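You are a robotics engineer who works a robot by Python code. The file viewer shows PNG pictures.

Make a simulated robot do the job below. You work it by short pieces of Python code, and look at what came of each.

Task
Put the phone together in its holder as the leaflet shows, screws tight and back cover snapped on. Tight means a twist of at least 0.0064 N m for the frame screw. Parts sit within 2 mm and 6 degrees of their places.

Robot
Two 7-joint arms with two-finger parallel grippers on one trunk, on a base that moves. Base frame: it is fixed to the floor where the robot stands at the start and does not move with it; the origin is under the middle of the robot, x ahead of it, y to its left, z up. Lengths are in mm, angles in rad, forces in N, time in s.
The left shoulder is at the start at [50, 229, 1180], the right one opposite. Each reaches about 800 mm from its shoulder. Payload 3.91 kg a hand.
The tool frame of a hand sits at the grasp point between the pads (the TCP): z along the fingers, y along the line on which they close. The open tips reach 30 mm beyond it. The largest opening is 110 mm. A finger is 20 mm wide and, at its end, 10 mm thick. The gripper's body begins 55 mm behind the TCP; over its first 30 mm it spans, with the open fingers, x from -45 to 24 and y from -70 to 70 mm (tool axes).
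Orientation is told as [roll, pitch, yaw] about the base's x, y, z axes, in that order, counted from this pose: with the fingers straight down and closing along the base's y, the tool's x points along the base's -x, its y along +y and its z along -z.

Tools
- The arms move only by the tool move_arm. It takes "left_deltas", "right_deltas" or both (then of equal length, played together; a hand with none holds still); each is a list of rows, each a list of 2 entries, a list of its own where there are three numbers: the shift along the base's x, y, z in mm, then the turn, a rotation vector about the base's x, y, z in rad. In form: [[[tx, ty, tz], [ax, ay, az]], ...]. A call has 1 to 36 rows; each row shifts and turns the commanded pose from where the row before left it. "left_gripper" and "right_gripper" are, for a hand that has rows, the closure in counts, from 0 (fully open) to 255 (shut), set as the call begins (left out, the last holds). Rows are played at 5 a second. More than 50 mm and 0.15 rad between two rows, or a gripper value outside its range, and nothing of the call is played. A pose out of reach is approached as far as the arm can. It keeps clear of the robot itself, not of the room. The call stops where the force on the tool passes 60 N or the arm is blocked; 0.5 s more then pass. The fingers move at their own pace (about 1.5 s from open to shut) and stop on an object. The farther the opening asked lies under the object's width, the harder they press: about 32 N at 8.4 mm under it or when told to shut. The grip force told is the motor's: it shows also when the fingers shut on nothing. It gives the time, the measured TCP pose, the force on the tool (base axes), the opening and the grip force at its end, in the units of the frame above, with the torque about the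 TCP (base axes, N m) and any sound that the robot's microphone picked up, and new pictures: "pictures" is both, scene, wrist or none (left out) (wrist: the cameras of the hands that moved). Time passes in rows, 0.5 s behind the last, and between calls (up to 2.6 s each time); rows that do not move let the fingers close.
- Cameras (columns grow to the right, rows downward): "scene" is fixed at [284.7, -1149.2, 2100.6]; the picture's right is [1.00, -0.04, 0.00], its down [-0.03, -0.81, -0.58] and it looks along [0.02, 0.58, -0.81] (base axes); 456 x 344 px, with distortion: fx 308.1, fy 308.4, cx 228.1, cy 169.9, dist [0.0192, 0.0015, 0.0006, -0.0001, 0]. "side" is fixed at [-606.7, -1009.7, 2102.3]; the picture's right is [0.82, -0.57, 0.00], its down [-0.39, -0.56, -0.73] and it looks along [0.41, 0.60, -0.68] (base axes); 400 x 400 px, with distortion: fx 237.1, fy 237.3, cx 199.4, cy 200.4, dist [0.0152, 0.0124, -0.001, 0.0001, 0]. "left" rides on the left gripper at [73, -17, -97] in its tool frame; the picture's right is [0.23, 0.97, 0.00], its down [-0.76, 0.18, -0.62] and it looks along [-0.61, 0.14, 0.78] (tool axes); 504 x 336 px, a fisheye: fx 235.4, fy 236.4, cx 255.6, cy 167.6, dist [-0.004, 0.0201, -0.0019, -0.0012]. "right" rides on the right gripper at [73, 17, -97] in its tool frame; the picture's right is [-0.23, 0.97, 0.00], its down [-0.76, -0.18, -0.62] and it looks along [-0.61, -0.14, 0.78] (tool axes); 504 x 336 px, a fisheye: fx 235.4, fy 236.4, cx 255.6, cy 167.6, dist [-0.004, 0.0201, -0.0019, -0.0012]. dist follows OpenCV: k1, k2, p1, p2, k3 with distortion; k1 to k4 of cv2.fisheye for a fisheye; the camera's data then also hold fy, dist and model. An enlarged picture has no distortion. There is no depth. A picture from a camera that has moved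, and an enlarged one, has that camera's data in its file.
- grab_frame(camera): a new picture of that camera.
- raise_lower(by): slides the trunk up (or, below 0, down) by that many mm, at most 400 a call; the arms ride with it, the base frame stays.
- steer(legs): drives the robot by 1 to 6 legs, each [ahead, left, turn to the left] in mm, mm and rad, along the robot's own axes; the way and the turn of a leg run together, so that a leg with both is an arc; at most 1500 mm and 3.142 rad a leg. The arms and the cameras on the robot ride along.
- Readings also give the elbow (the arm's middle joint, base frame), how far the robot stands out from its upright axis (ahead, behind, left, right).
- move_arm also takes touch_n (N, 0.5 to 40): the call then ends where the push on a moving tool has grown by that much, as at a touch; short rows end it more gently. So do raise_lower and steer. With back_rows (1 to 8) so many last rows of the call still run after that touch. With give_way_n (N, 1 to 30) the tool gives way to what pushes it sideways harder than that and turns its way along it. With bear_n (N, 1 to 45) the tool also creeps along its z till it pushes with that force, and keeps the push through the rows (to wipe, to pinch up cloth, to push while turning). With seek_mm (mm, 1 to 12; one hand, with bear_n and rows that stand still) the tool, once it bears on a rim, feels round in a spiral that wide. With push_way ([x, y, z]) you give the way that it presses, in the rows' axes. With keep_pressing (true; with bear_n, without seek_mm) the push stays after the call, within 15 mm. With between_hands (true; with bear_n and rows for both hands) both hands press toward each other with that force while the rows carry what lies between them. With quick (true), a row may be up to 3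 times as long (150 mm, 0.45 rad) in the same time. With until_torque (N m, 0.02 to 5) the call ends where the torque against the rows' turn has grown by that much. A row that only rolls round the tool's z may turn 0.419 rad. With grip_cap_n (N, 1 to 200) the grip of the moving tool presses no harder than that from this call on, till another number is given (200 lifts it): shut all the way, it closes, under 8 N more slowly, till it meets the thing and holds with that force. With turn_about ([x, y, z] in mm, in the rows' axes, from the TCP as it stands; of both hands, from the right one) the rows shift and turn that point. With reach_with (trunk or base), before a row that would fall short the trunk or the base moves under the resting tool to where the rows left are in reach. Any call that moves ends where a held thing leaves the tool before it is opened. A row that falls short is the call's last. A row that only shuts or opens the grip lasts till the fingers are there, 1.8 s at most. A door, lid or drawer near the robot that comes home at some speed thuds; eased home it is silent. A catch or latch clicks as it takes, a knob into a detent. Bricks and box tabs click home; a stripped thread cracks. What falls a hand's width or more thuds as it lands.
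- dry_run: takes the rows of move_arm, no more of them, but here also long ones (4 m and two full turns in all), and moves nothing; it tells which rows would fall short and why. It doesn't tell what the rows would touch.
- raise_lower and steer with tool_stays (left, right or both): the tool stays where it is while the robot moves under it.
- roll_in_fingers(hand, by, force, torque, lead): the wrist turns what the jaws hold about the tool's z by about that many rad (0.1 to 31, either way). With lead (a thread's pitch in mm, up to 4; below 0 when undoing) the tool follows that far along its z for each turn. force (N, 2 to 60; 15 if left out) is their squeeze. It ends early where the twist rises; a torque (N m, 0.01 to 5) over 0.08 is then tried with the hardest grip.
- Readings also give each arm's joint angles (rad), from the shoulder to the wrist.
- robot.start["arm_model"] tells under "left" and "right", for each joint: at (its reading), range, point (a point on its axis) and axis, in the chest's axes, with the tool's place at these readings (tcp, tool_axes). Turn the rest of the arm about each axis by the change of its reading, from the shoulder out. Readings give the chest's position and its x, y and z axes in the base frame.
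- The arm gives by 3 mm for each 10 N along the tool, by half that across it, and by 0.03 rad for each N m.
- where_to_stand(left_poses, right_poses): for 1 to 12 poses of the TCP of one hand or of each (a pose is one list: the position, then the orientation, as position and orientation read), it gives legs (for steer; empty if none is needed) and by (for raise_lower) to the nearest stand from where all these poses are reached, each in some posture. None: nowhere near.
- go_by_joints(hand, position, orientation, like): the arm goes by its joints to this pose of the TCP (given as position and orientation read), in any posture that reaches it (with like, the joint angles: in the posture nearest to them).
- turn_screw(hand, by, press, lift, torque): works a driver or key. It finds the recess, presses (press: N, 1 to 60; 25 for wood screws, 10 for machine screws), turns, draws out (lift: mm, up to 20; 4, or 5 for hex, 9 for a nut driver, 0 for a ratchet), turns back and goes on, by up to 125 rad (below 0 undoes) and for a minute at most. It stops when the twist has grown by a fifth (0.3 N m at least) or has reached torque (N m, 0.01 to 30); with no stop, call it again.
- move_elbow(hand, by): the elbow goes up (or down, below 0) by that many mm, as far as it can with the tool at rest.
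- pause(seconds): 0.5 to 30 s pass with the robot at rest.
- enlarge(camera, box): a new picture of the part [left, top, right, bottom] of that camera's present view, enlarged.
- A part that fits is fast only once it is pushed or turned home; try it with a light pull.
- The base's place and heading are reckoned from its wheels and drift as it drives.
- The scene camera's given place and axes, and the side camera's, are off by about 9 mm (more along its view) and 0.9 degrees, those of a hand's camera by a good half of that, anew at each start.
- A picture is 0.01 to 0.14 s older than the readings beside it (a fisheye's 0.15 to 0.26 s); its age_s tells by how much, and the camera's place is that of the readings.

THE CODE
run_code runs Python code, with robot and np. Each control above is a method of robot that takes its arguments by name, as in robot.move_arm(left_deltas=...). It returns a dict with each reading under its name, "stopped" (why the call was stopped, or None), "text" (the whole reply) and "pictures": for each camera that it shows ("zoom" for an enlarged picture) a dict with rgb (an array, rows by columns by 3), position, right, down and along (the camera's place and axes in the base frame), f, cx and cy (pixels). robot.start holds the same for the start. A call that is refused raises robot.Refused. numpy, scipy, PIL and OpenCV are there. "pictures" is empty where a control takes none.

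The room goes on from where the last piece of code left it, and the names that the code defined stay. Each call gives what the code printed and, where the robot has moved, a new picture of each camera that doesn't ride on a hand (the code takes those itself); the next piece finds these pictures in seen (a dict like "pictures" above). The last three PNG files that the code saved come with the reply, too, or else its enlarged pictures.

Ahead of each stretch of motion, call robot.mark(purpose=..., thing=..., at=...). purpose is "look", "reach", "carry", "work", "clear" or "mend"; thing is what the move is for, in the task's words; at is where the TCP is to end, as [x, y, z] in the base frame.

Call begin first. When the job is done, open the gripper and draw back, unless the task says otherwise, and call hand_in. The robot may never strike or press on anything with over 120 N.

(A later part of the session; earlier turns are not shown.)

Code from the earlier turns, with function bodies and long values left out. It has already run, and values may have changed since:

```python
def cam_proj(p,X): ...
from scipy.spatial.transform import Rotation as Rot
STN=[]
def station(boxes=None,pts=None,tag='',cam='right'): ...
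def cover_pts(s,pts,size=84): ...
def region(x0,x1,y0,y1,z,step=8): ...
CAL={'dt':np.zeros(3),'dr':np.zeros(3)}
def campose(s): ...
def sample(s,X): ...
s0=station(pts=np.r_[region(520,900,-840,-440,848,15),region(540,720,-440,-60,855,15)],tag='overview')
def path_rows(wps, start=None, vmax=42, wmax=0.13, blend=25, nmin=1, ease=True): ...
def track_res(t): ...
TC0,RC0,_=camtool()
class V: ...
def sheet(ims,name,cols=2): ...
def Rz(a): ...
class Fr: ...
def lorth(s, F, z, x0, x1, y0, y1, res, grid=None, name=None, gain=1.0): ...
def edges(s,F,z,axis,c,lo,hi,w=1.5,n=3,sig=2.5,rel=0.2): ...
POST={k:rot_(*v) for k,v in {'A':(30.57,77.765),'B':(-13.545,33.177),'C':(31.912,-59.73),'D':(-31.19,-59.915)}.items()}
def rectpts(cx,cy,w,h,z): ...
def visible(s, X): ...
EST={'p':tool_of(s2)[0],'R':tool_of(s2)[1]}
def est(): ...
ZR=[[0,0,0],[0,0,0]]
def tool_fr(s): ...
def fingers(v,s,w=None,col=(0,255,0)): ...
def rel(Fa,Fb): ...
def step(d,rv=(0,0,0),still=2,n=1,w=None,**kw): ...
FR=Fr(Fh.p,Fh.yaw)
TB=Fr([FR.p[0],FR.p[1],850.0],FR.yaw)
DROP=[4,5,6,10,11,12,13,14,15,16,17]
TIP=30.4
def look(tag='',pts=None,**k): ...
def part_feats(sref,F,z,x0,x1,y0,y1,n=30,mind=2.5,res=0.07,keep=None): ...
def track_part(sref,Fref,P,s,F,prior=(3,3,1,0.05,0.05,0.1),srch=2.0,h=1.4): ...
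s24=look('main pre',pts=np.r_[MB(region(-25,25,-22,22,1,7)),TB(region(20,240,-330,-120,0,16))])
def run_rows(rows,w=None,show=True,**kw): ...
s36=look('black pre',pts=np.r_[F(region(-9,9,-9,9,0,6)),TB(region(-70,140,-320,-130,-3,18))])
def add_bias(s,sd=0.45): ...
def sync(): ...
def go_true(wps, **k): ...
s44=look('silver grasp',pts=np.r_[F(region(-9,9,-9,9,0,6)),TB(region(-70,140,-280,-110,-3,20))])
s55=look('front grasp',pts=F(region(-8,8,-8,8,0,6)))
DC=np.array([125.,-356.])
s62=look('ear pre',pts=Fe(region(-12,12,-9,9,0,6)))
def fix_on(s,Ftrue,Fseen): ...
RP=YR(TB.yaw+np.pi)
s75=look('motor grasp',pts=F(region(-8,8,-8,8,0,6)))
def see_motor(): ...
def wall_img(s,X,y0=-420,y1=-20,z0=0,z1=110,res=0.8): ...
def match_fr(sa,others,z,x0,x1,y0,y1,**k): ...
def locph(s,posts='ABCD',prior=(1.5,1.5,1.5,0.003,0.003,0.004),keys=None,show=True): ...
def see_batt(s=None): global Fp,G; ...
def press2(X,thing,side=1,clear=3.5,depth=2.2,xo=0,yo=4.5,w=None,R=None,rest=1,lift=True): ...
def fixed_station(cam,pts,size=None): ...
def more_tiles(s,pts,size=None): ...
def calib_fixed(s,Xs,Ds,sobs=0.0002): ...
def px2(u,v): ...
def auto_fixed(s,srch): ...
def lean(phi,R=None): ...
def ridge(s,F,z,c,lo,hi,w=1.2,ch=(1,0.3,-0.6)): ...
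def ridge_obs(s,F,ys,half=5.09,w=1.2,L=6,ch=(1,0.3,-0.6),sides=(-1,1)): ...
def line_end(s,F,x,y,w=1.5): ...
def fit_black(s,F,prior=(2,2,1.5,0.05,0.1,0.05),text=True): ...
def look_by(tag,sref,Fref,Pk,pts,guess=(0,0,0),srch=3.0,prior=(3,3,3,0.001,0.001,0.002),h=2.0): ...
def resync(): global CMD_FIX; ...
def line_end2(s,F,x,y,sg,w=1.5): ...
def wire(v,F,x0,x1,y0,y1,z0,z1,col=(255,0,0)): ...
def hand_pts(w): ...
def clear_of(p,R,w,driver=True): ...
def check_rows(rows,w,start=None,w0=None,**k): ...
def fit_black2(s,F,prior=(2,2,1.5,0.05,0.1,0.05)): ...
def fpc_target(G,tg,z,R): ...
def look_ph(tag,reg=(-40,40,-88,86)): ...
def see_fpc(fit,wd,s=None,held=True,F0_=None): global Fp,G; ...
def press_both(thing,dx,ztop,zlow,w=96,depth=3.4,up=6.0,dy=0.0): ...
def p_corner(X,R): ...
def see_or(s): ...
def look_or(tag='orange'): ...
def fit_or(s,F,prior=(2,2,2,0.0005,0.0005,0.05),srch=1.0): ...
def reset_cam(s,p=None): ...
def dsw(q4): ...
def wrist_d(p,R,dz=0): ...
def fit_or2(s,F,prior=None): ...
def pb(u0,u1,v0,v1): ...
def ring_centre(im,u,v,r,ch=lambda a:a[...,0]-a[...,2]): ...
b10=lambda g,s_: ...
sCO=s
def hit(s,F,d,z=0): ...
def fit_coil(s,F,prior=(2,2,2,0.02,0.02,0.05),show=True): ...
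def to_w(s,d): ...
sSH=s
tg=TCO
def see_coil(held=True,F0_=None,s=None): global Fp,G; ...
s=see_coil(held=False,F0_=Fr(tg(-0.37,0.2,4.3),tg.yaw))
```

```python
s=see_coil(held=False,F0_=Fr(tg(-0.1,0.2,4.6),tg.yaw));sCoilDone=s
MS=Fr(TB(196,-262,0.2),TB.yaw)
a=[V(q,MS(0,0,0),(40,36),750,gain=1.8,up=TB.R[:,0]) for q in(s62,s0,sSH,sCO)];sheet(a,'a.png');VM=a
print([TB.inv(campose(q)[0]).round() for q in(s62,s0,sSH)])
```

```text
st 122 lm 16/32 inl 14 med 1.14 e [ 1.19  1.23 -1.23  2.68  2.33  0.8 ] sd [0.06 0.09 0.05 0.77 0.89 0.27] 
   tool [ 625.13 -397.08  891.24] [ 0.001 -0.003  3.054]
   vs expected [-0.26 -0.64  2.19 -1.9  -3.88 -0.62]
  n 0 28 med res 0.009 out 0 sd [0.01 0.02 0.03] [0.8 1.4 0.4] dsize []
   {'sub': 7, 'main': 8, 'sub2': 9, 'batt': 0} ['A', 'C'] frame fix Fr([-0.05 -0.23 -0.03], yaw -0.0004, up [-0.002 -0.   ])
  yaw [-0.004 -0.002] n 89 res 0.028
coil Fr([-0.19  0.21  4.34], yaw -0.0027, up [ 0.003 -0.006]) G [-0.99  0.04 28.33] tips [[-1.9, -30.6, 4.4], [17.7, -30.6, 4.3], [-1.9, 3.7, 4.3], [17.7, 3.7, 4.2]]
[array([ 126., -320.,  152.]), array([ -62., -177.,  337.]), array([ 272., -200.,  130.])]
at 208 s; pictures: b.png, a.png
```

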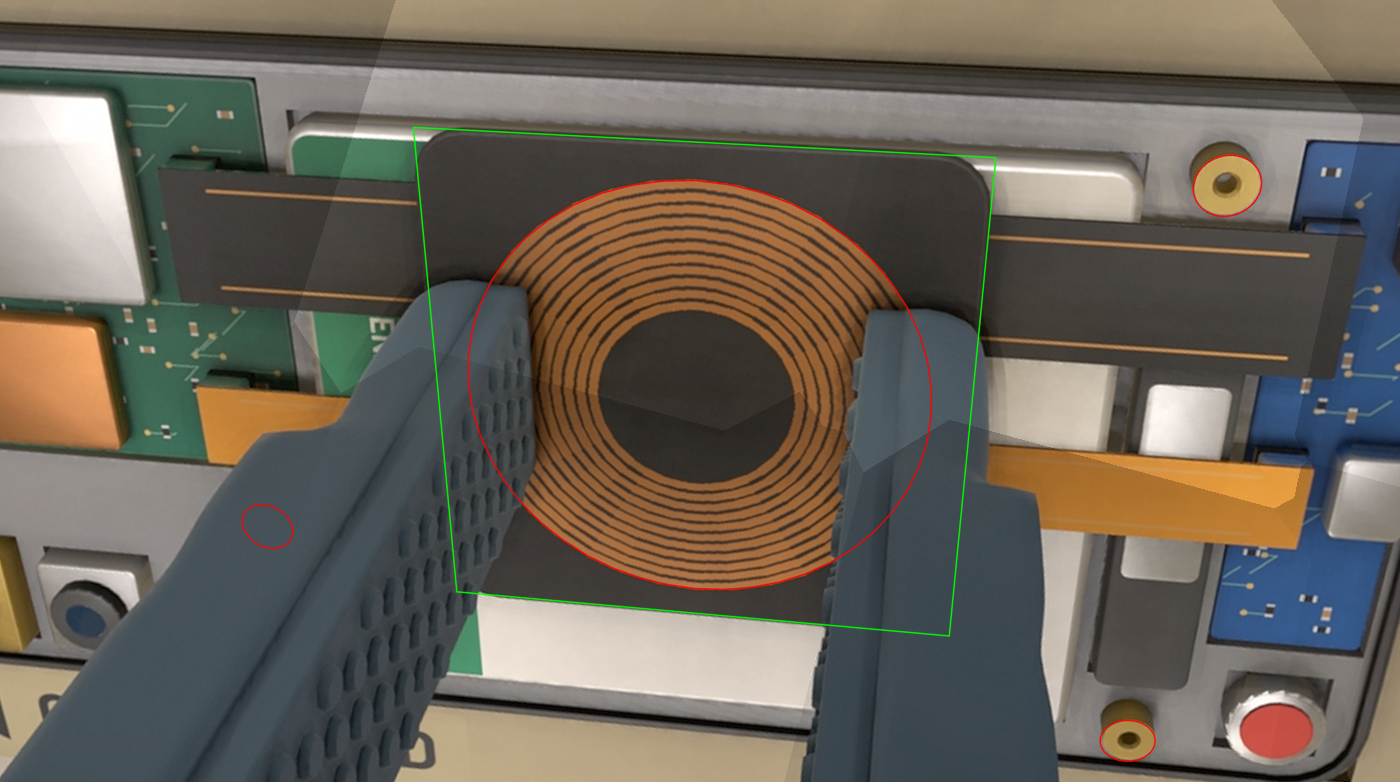

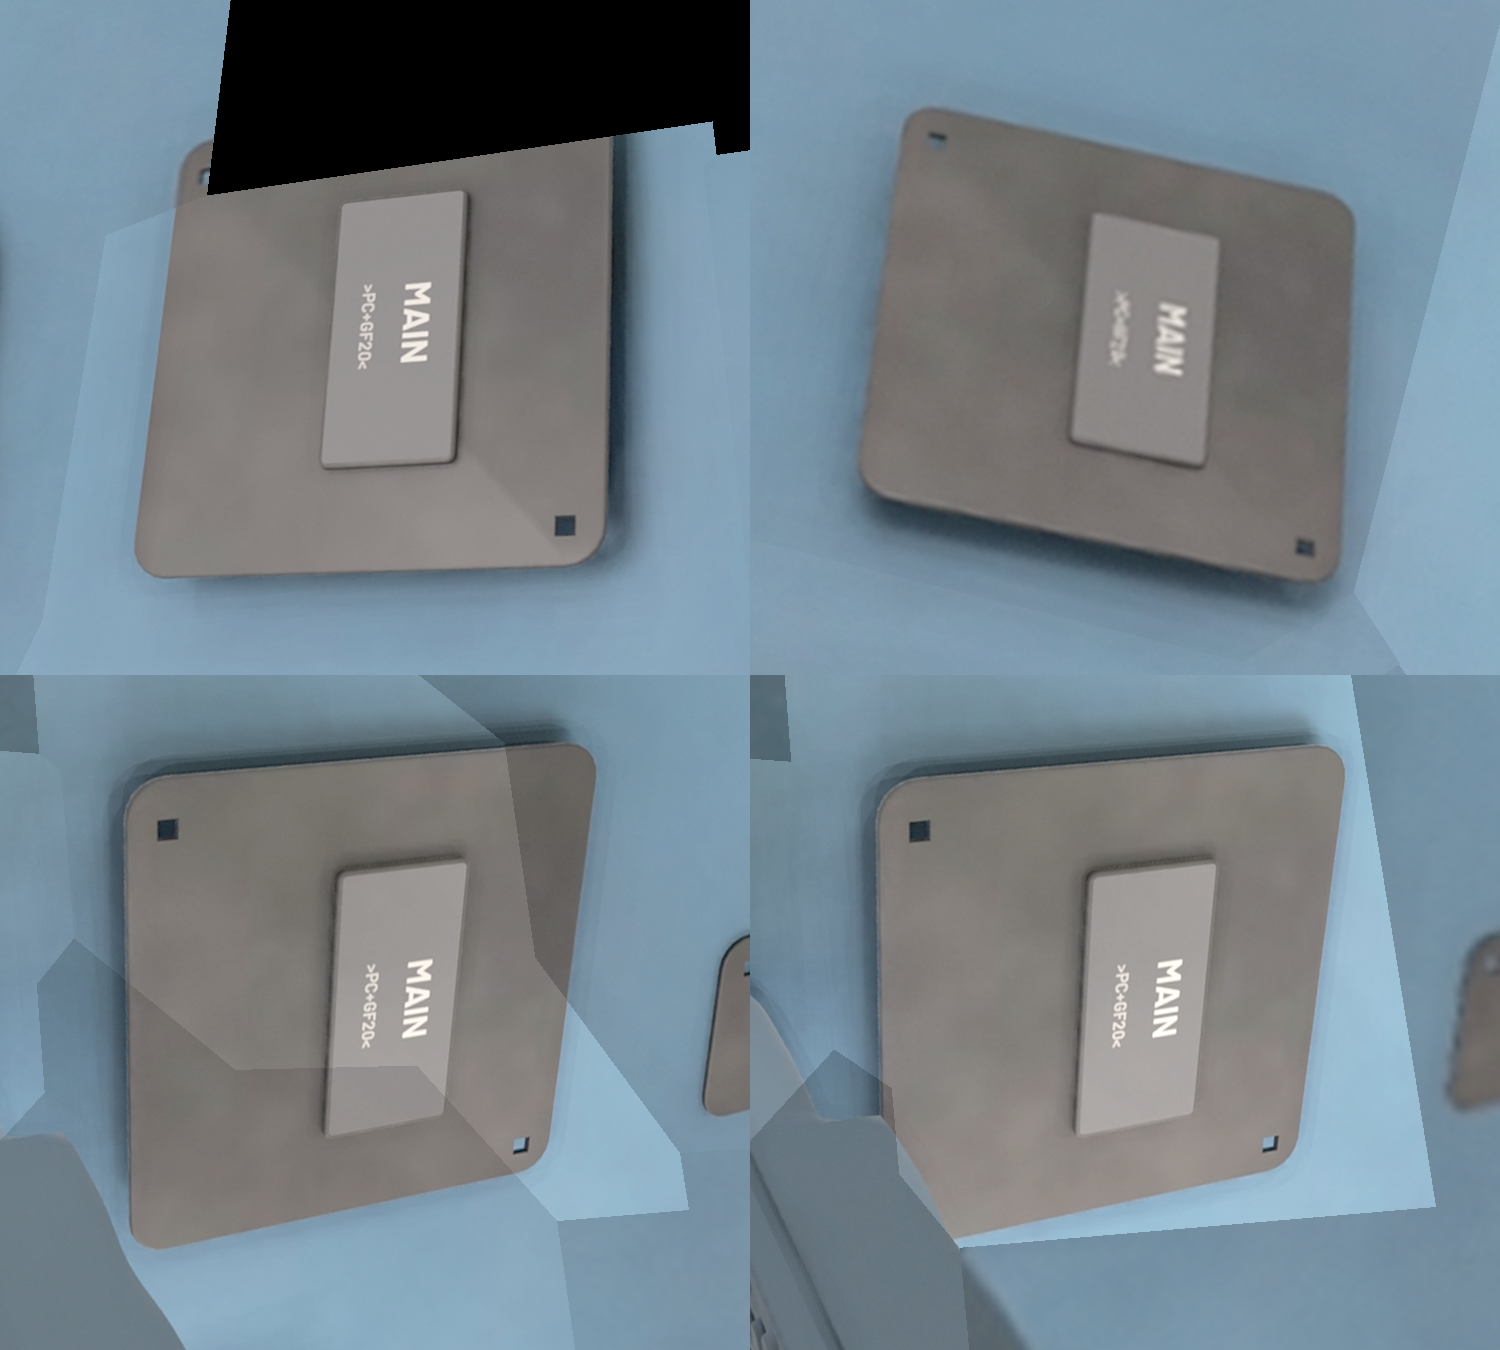

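```python
def tri2(obs):
    t={v.s['id']:v.dir(u,w) for v,u,w in obs};X,e=track_res(t);return TB.inv(X).round(2),round(e,2)
print('holeB',tri2([(VM[0],565,525),(VM[1],1305-750,547),(VM[3],1270-750,1143-675)]))
print('holeA',tri2([(VM[1],937-750,141),(VM[3],919-750,831-675)]))
print('M',tri2([(VM[0],430,284),(VM[3],1183-750,961-675)]),tri2([(VM[0],402,361),(VM[3],1152-750,1035-675)]))
ims=[]
for q in(s24,s36,s44,s55,s75,s62):
    for P in((-42,-135,-7),(-55,-190,0),(-54,-230,0)):
        try: ims.append(V(q,TB(*P),(10,8),480,gain=1.6,up=np.array([0,0,1.])))
        except Exception as e: print(e)
    print(q['id'],TB.inv(campose(q)[0]).round())
sheet(ims,'a.png',cols=3)
```

```text
holeB (array([ 173.24, -281.68,   -0.91]), np.float64(0.16))
holeA (array([ 219.68, -241.07,   -0.91]), np.float64(0.06))
M (array([ 200.91, -268.58,    0.8 ]), np.float64(0.04)) (array([ 192.62, -265.18,    0.49]), np.float64(0.03))
24 [ 139. -158.  137.]
36 [  57. -184.  138.]
44 [  56. -130.  131.]
55 [  9. -74. 130.]
75 [  10. -188.  132.]
62 [ 126. -320.  152.]
at 208 s; pictures: none, as the robot has not moved
```

View a.png

```text
The path a.png is not an absolute path, it should start with `/`. Maybe you meant /a.png?
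```

```python
sheet(ims[:9],'c.png',cols=3);sheet(ims[9:],'d.png',cols=3)
import os;print(os.getcwd())
```

```text
/workdir/runs/start0
at 208 s; pictures: c.png, d.png
```

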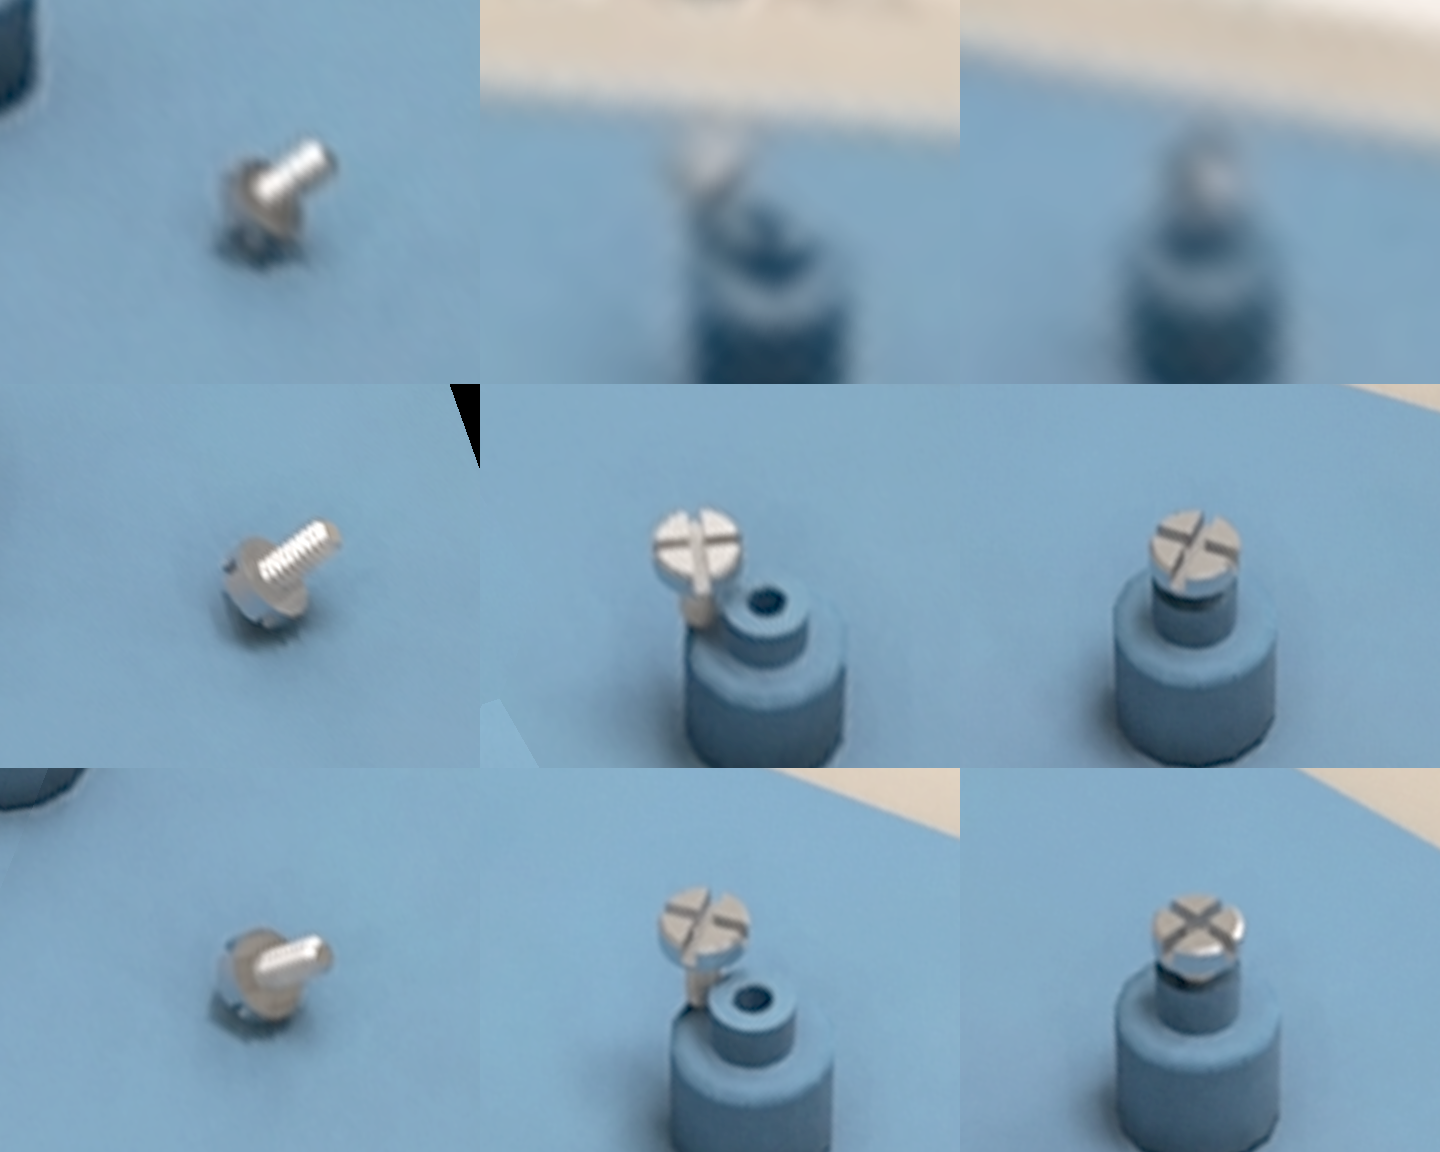

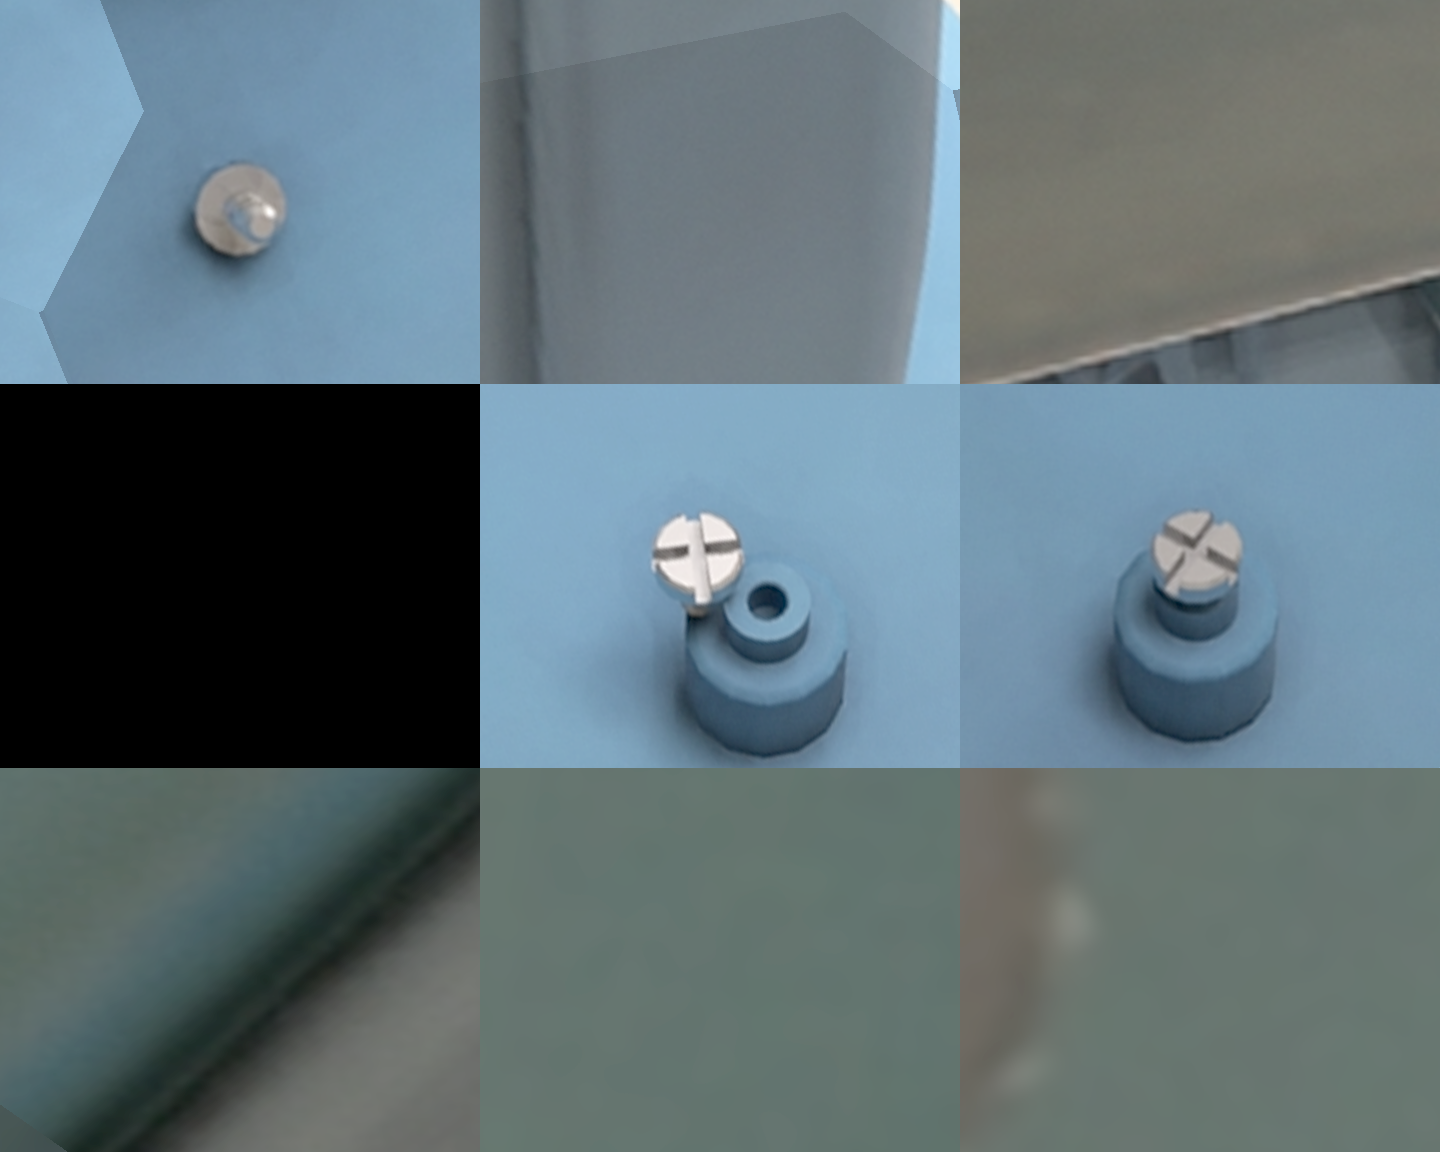

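```python
Dm=TB(DC[0],DC[1],55);ims=[]
for q in STN:
    if q.get('cam')!='right' or not q['tiles']: continue
    try:
        m=sample(q,np.array([[TB(DC[0],DC[1],z) for z in(10,40,70,100)]]))[1]
        n=sum(1 for t in q['tiles'] for z in (10,40,70,100) if 0<cam_proj(t,TB(DC[0],DC[1],z))[0]<t['rgb'].shape[1] and 0<cam_proj(t,TB(DC[0],DC[1],z))[1]<t['rgb'].shape[0])
        if n>=2 and visible(q,TB(DC[0],DC[1],20)): print(q['id'],n,TB.inv(campose(q)[0]).round(),end='; ')
    except Exception as e: pass
sheet([V(q,Dm,(30,75),400,gain=1.4,up=np.array([0,0,1.])) for q in(s0,s62,s24,sSH)],'c.png',cols=4)
```

```text
1 7 [-53.  98. 237.]; 62 11 [ 126. -320.  152.];
at 208 s; pictures: c.png
```

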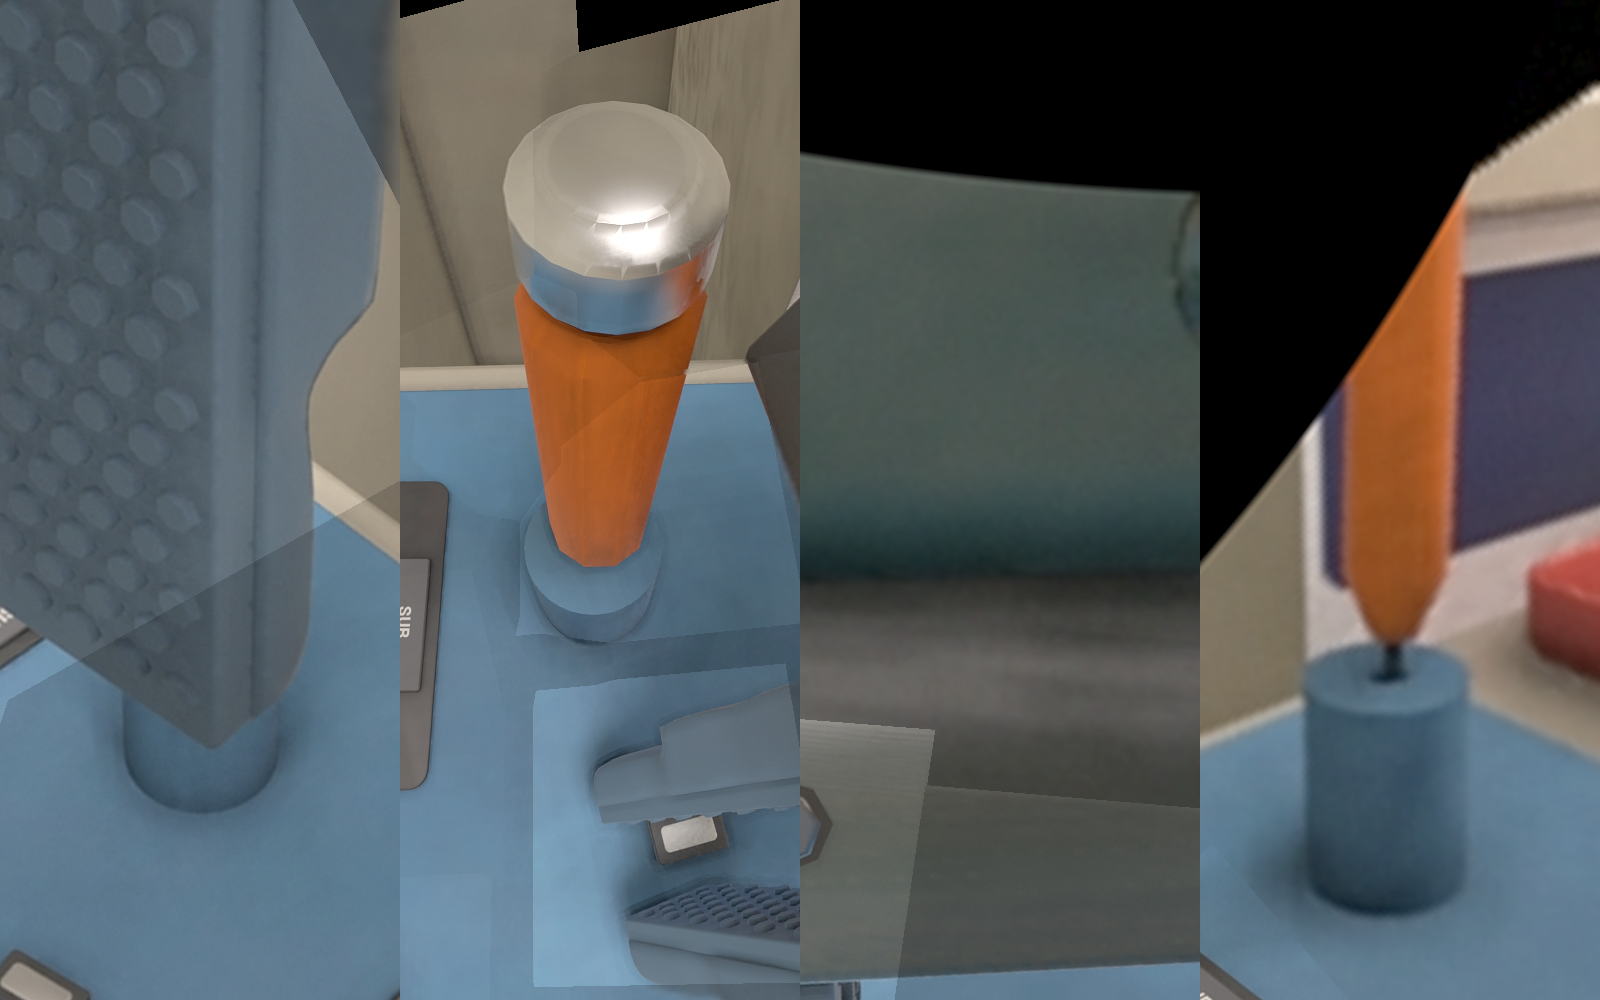

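```python
def orange_x(q,ys):
    out=[]
    for y in ys:
        try:
            a=edges(q,FR,3.25,0,-1.3-4.6,y,y+4,w=1.0,n=1)[0][0];b=edges(q,FR,3.25,0,-1.3+4.6,y,y+4,w=1.0,n=1)[0][0];out.append((round((a+b)/2,2),round(b-a,2)))
        except Exception as e: out.append(None)
    return out
for i in(113,114,122): print(i,orange_x(STN[i],(-68,-50,-44,26,32)))
def black_x(q,ys): return [round((ridge(q,FR,3.25,20.2-5.09,y,y+4)+ridge(q,FR,3.25,20.2+5.09,y,y+4))/2,2) for y in ys]
for i in(113,114,122): print(i,black_x(STN[i],(-64,-50,-44,20,28)))
```

```text
113 [(-1.66, 9.09), (-1.65, 9.05), (-1.64, 9.04), (-1.54, 9.11), (-1.53, 9.13)]
114 [(-1.46, 9.17), (-1.41, 9.11), (-1.39, 9.12), (-1.17, 9.12), (-1.16, 9.14)]
122 [(-1.12, 9.12), (-1.0, 9.33), (-1.21, 9.74), (-0.94, 8.65), (-1.18, 9.11)]
113 [20.09, 20.12, 20.12, 20.24, 20.27]
114 [20.16, 20.21, 20.23, 20.39, 20.42]
122 [20.0, 20.01, 20.01, 20.01, 20.02]
at 208 s; pictures: none, as the robot has not moved
```

```python
hA=np.array([219.68,-241.07]);hB=np.array([173.24,-281.68]);dv=np.array(POST['A'])-POST['B']
MS=Fr(TB(*((hA+hB)/2),-0.91),TB.yaw+np.arctan2(*(hA-hB)[::-1])-np.arctan2(*dv[::-1]))
TMS=Fr(FR(*((np.array(POST['A'])+POST['B'])/2),0),FR.yaw)
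ims=[]
for q in(s62,sCO):
    ims.append(lorth(q,MS,0,-30,30,-30,30,0.08,grid=5,gain=1.6));ims.append(lorth(q,MS,1.55,-30,30,-30,30,0.08,grid=5,gain=1.6))
sheet(ims,'c.png')
for q in(s62,sCO):
    print(q['id'],'pad',[edges(q,MS,1.55,1,c_,-8,8,w=2,n=2) for c_ in(-12.5,1.5)],[edges(q,MS,1.55,0,c_,-9,-2,w=2,n=2) for c_ in(-15.5,15.5)])
    print('   plate',[edges(q,MS,0,1,c_,-8,8,w=1.5,n=2) for c_ in(-26,26)],[edges(q,MS,0,0,c_,-9,-2,w=1.5,n=2) for c_ in(-26,26)])
```

```text
62 pad [[(-11.03, -2.1), (-10.8, -2.2)], [(-0.44, 2.7), (0.89, -3.5)]] [[(-15.26, -4.8), (-14.95, 6.2)], [(15.81, -6.9)]]
   plate [[(-25.98, 4.3), (-25.6, 2.6)], [(26.23, 5.0)]] [[(-25.89, -1.3), (-25.62, 4.7)], []]
115 pad [[(-11.35, -0.4), (-10.75, -0.4)], [(0.05, 2.4), (0.85, -4.4)]] [[(-14.85, 1.7), (-14.44, 3.5)], [(15.69, -6.3), (16.18, -3.5)]]
   plate [[(-25.72, -7.2)], [(25.75, -3.6), (26.18, -3.3)]] [[(-25.75, -4.5)], [(26.96, 2.5), (27.18, -8.8)]]
at 208 s; pictures: c.png
```

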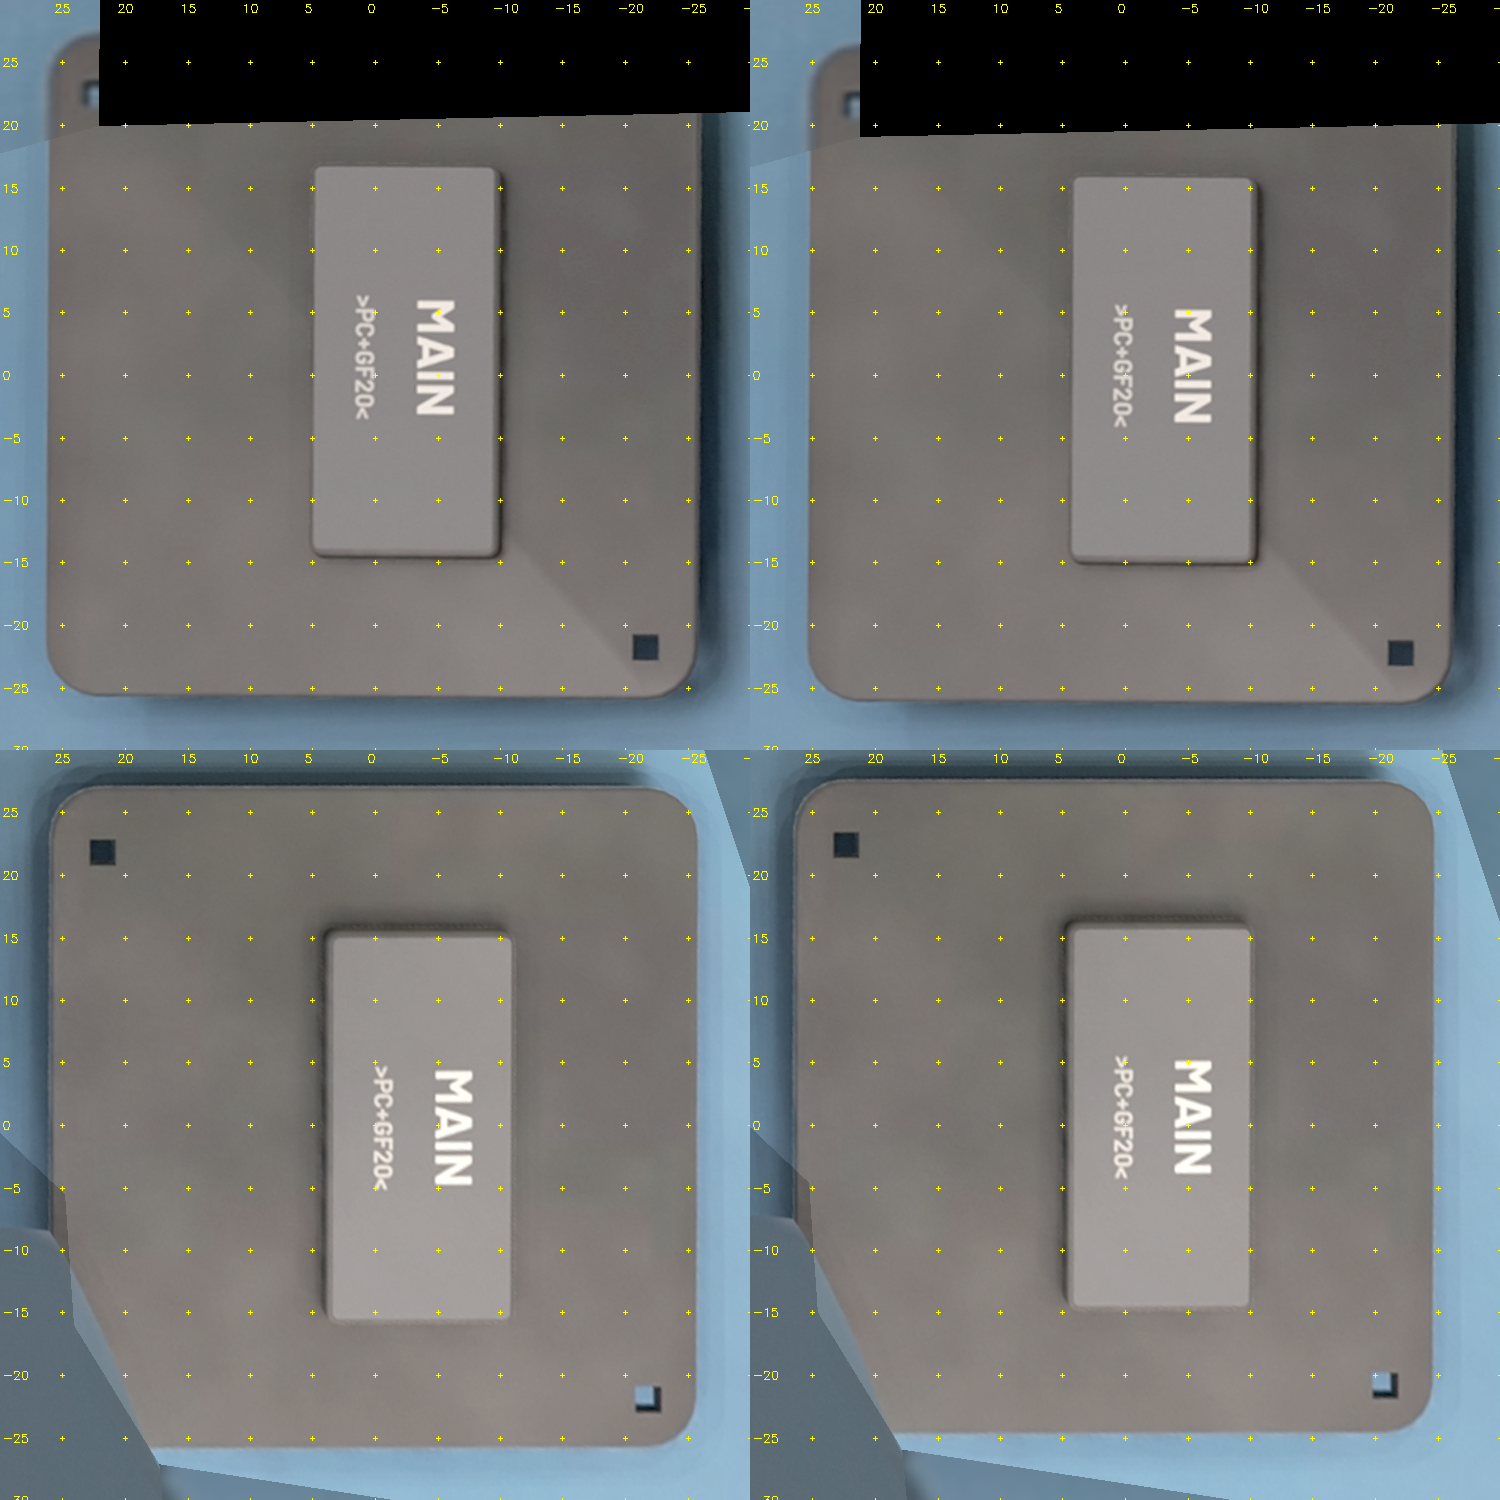

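```python
sync();c=est();RM_=Rz(MS.yaw-TB.yaw)@RP
pM=MS(0.5,-2.9,1.1)-RM_@[0,-0.1,TIP]
via=TB(55,-100,0);via[2]=c[0][2]+20
wps=[(c[0]+[0,0,20],c[1]),(via,RP),(pM+[-4,5,22],RM_),(pM+[0,0,10],RM_)]
m=check_rows(path_rows(wps,start=c,blend=14),20,w0=30)
PMS=np.r_[part_feats(sCO,MS,1.55,-6,6,-8,2,n=6,mind=2.5),[[21.85,21.8,0],[-21.85,-21.8,0]]]
if m[2]>12 and m[3]>5:
    robot.mark(purpose='reach',thing='MAIN shield',at=pM.round(1).tolist())
    r=go_true(wps,tail=(pM,[0.45,0.35,0.2]),still=3,w=20,blend=14)
    s=look('main shield',pts=MS(region(-28,28,-28,28,0,9)))
    v=V(s,MS(0,0,0),(45,32),1400,gain=1.5,up=TB.R[:,0]).line(MS(rectpts(0.55,-2.9,30.5,14.4,1.55)));fingers(v,s)
    for k in(1,-1): v.line(MS(rectpts(21.85*k,21.8*k,2.05,2.05,0)))
    sheet([v],'a.png');print(MS.inv(tool_fr(s)(0,-0.1,TIP)))
```

```text
clear: driver, its stand, leaflet, wall, lowest z [50.5 76.1 77.8  8.4 10.2] at [8 8 2 8 8] of 9
t 211.4 p [790.2, -660.6, 884.0] o [0.003, -0.001, 2.994] F [0.4, 0.0, -0.4] M [0.01, 0.01, 0.0] w 20.0 g 0.0 chest [293.5, -218.1, 1228.1]  
st 123 lm 7/20 inl 6 med 0.74 e [ 3.12 -0.74 -0.53  0.16 -1.31 -1.37] sd [0.23 0.15 0.47 3.42 3.38 2.6 ] 
   tool [ 791.08 -662.63  881.03] [0.002 0.    2.99 ]
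   vs expected [-0.52  0.98  0.14 -1.87  0.24 -0.54]
[-0.165 -2.068  1.235]
at 211 s; pictures: scene, side, a.png
```

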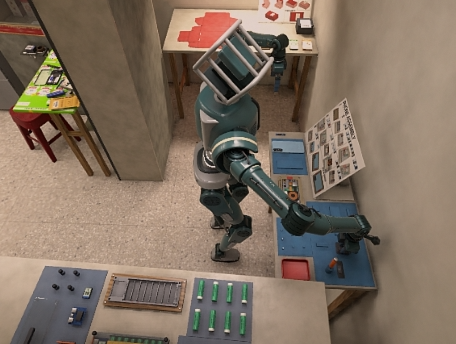

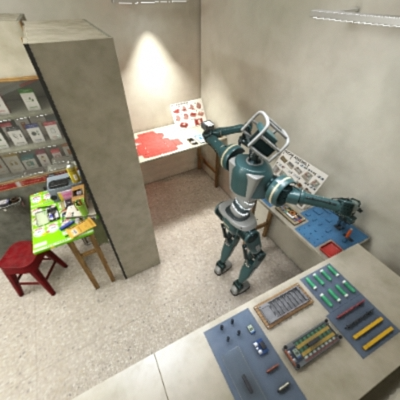

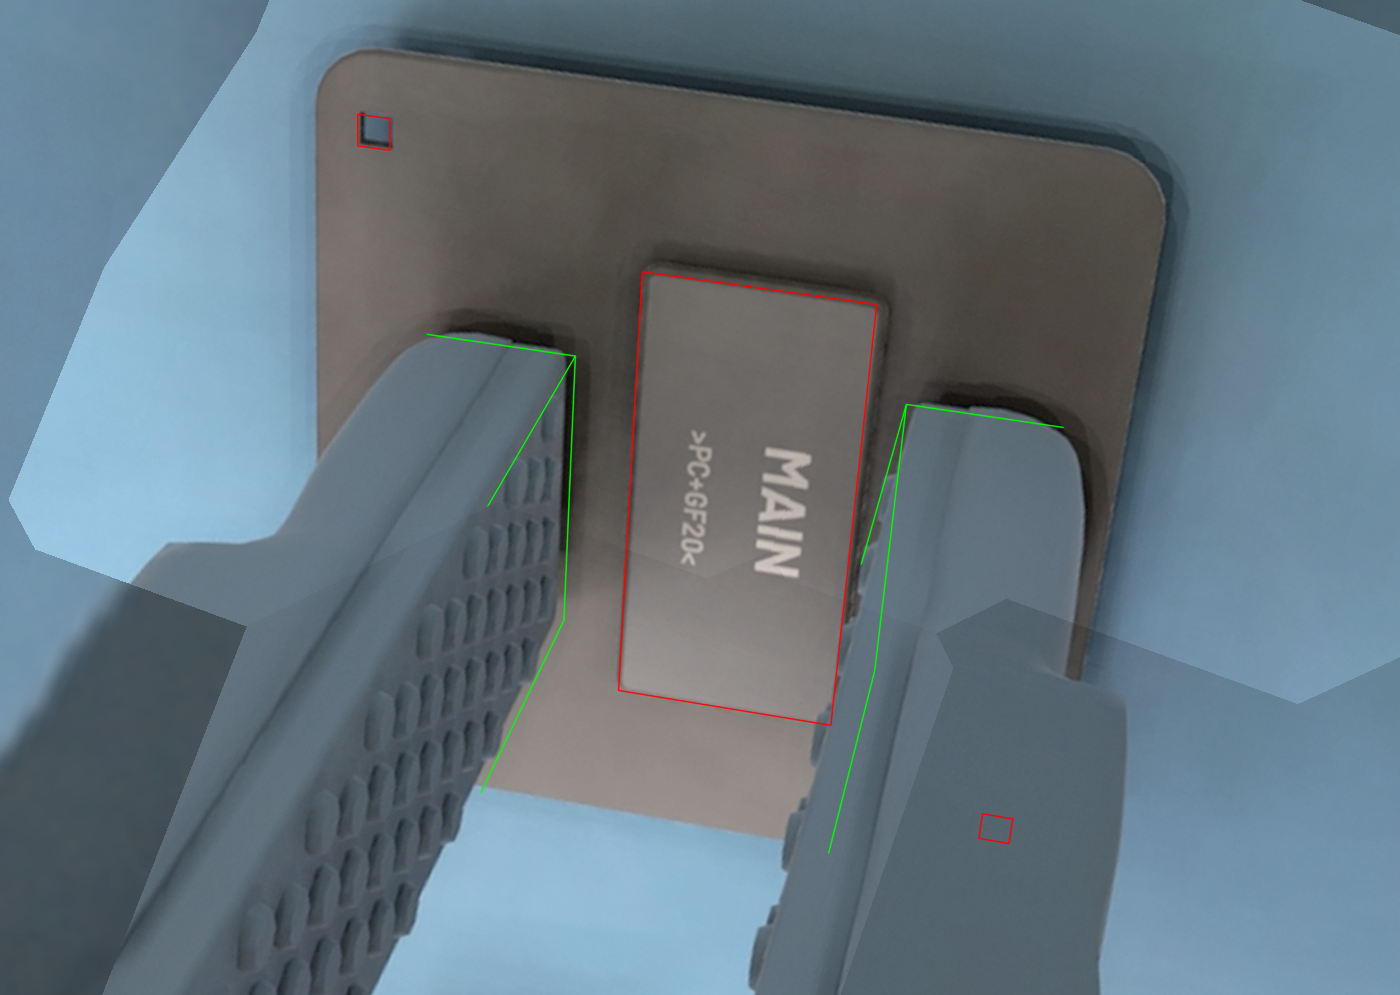

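```python
F2=track_part(sCO,MS,PMS,s,MS,prior=(2,2,2,0.002,0.002,0.005),srch=1.0,h=2.0);print(rel(MS,F2));fix_on(s,MS,F2);sMS=s;add_bias(s)
e=MS.inv(tool_fr(s)(0,-0.1,TIP));print(e)
PMS2=np.r_[PMS[:6],[[21.85,21.8,0],[25.9,24.7,0],[25.9,-24.6,0],[15.5,4,1.55],[15.5,-9.8,1.55],[-14.5,4,1.55]]]
r=step(MS.R@[0.5-e[0],-2.9-e[1],-0.1-e[2]]*[0.8,0.8,1],still=3)
s=look_by('main shield',sMS,MS,PMS2,MS(region(-28,28,-28,28,0,9)),prior=(3,3,3,0.003,0.003,0.006))
print(MS.inv(tool_fr(s)([[x,y*11,TIP] for x in(-9.8,9.8) for y in(-1,1)])).round(2))
```

```text
n 0 6 med res 0.005 out 0 sd [0.25 0.06 0.44] [2.  2.  2.8] dsize []
Fr([ 0.08 -0.19  0.12], yaw -0.0067, up [-0.     0.001])
[-0.228 -1.883  1.113]
t 212.3 p [791.0, -661.8, 882.0] o [0.003, -0.001, 2.994] F [-0.4, -0.5, 0.6] M [0.0, 0.04, 0.02] w 20.0 g 0.0 chest [293.6, -218.1, 1228.1]  
  n 0 12 med res 0.002 out 0 sd [0.04 0.02 0.07] [2.1 1.5 0.8] dsize []
  fix Fr([-0.42 -0.05 -0.28], yaw -0.0001, up [ 0. -0.])
[[ -9.09   8.2    0.16]
 [ -8.95 -13.8    0.19]
 [ 10.51   8.32   0.17]
 [ 10.65 -13.68   0.2 ]]
at 212 s; pictures: scene, side, 1797_zoom.png, 1798_zoom.png, 1799_zoom.png
```

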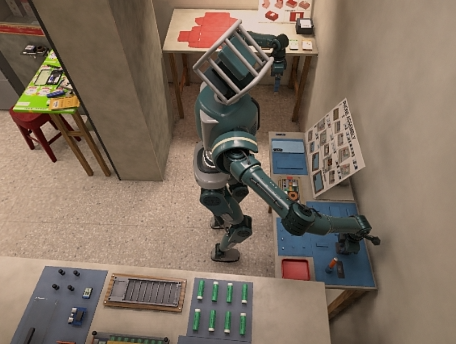

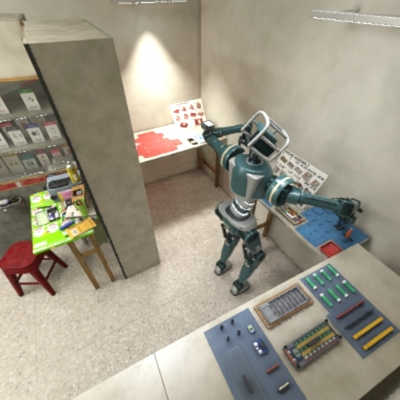

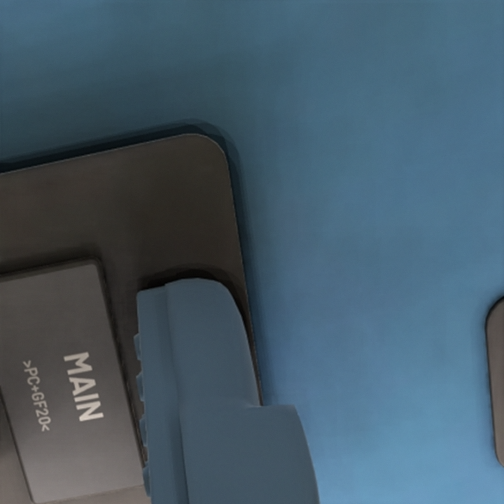

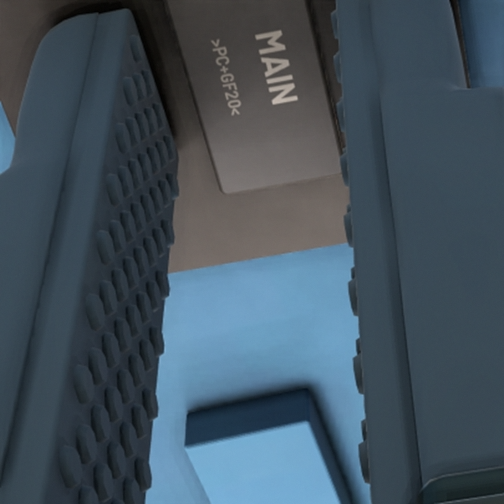

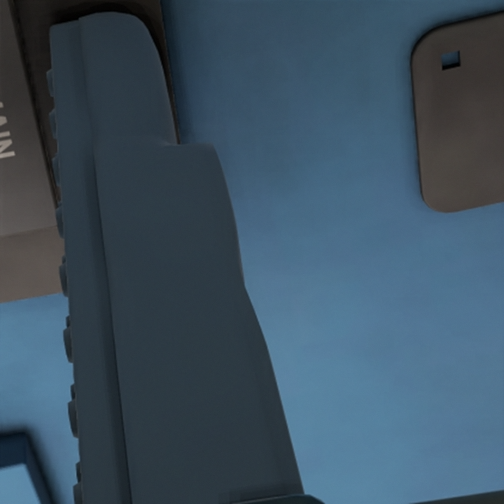

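```python
cover_pts(s,np.r_[TB(region(158,190,-390,-310,-8,9)),[TB(DC[0]+dx,DC[1],z) for z in range(-5,100,8) for dx in(-8,8)]]);sSB=s
add_bias(s);sync();T_before=tool_fr(s)
r=run_rows([ZR,ZR,ZR],w=12.0)
def see_held(tag,sref,Fref,Pk,F,pts,prior=(3,3,3,0.03,0.03,0.03)):
    s=station(tag=tag);DROP.add(s['id']) if isinstance(DROP,set) else DROP.append(s['id'])
    tc=TC0+RC0@CAL['dt'];rc=RC0@Rot.from_rotvec(CAL['dr']).as_matrix()
    s['Cb']=EST['p']+EST['R']@tc;s['Rb']=EST['R']@rc;cover_pts(s,pts)
    F2=track_part(sref,Fref,Pk,s,F,prior=prior,srch=2.0,h=2.0);return s,F2
s,F2=see_held('main shield held',sMS,MS,PMS2,MS,MS(region(-28,28,-28,28,0,9)));G=rel(tool_fr(s),F2);print(rel(MS,F2),G.p)
v=V(s,MS(0,0,0),(45,32),1000,gain=1.5,up=TB.R[:,0]).line(F2(rectpts(0.55,-2.9,30.5,14.4,1.55)));fingers(v,s);sheet([v],'c.png')
```

```text
t 213.3 p [791.0, -661.8, 881.9] o [0.003, -0.001, 2.994] F [0.5, 0.5, 0.1] M [0.0, 0.01, 0.03] w 14.4 g 7.5 chest [293.5, -218.1, 1228.1]  
  n 0 9 med res 0.005 out 0 sd [0.05 0.03 0.09] [4.6 2.7 1.6] dsize []
Fr([-0.01 -0.27 -0.06], yaw 0.0103, up [-0.    -0.004]) [-0.688 -2.777 30.457]
at 213 s; pictures: scene, side, c.png
```

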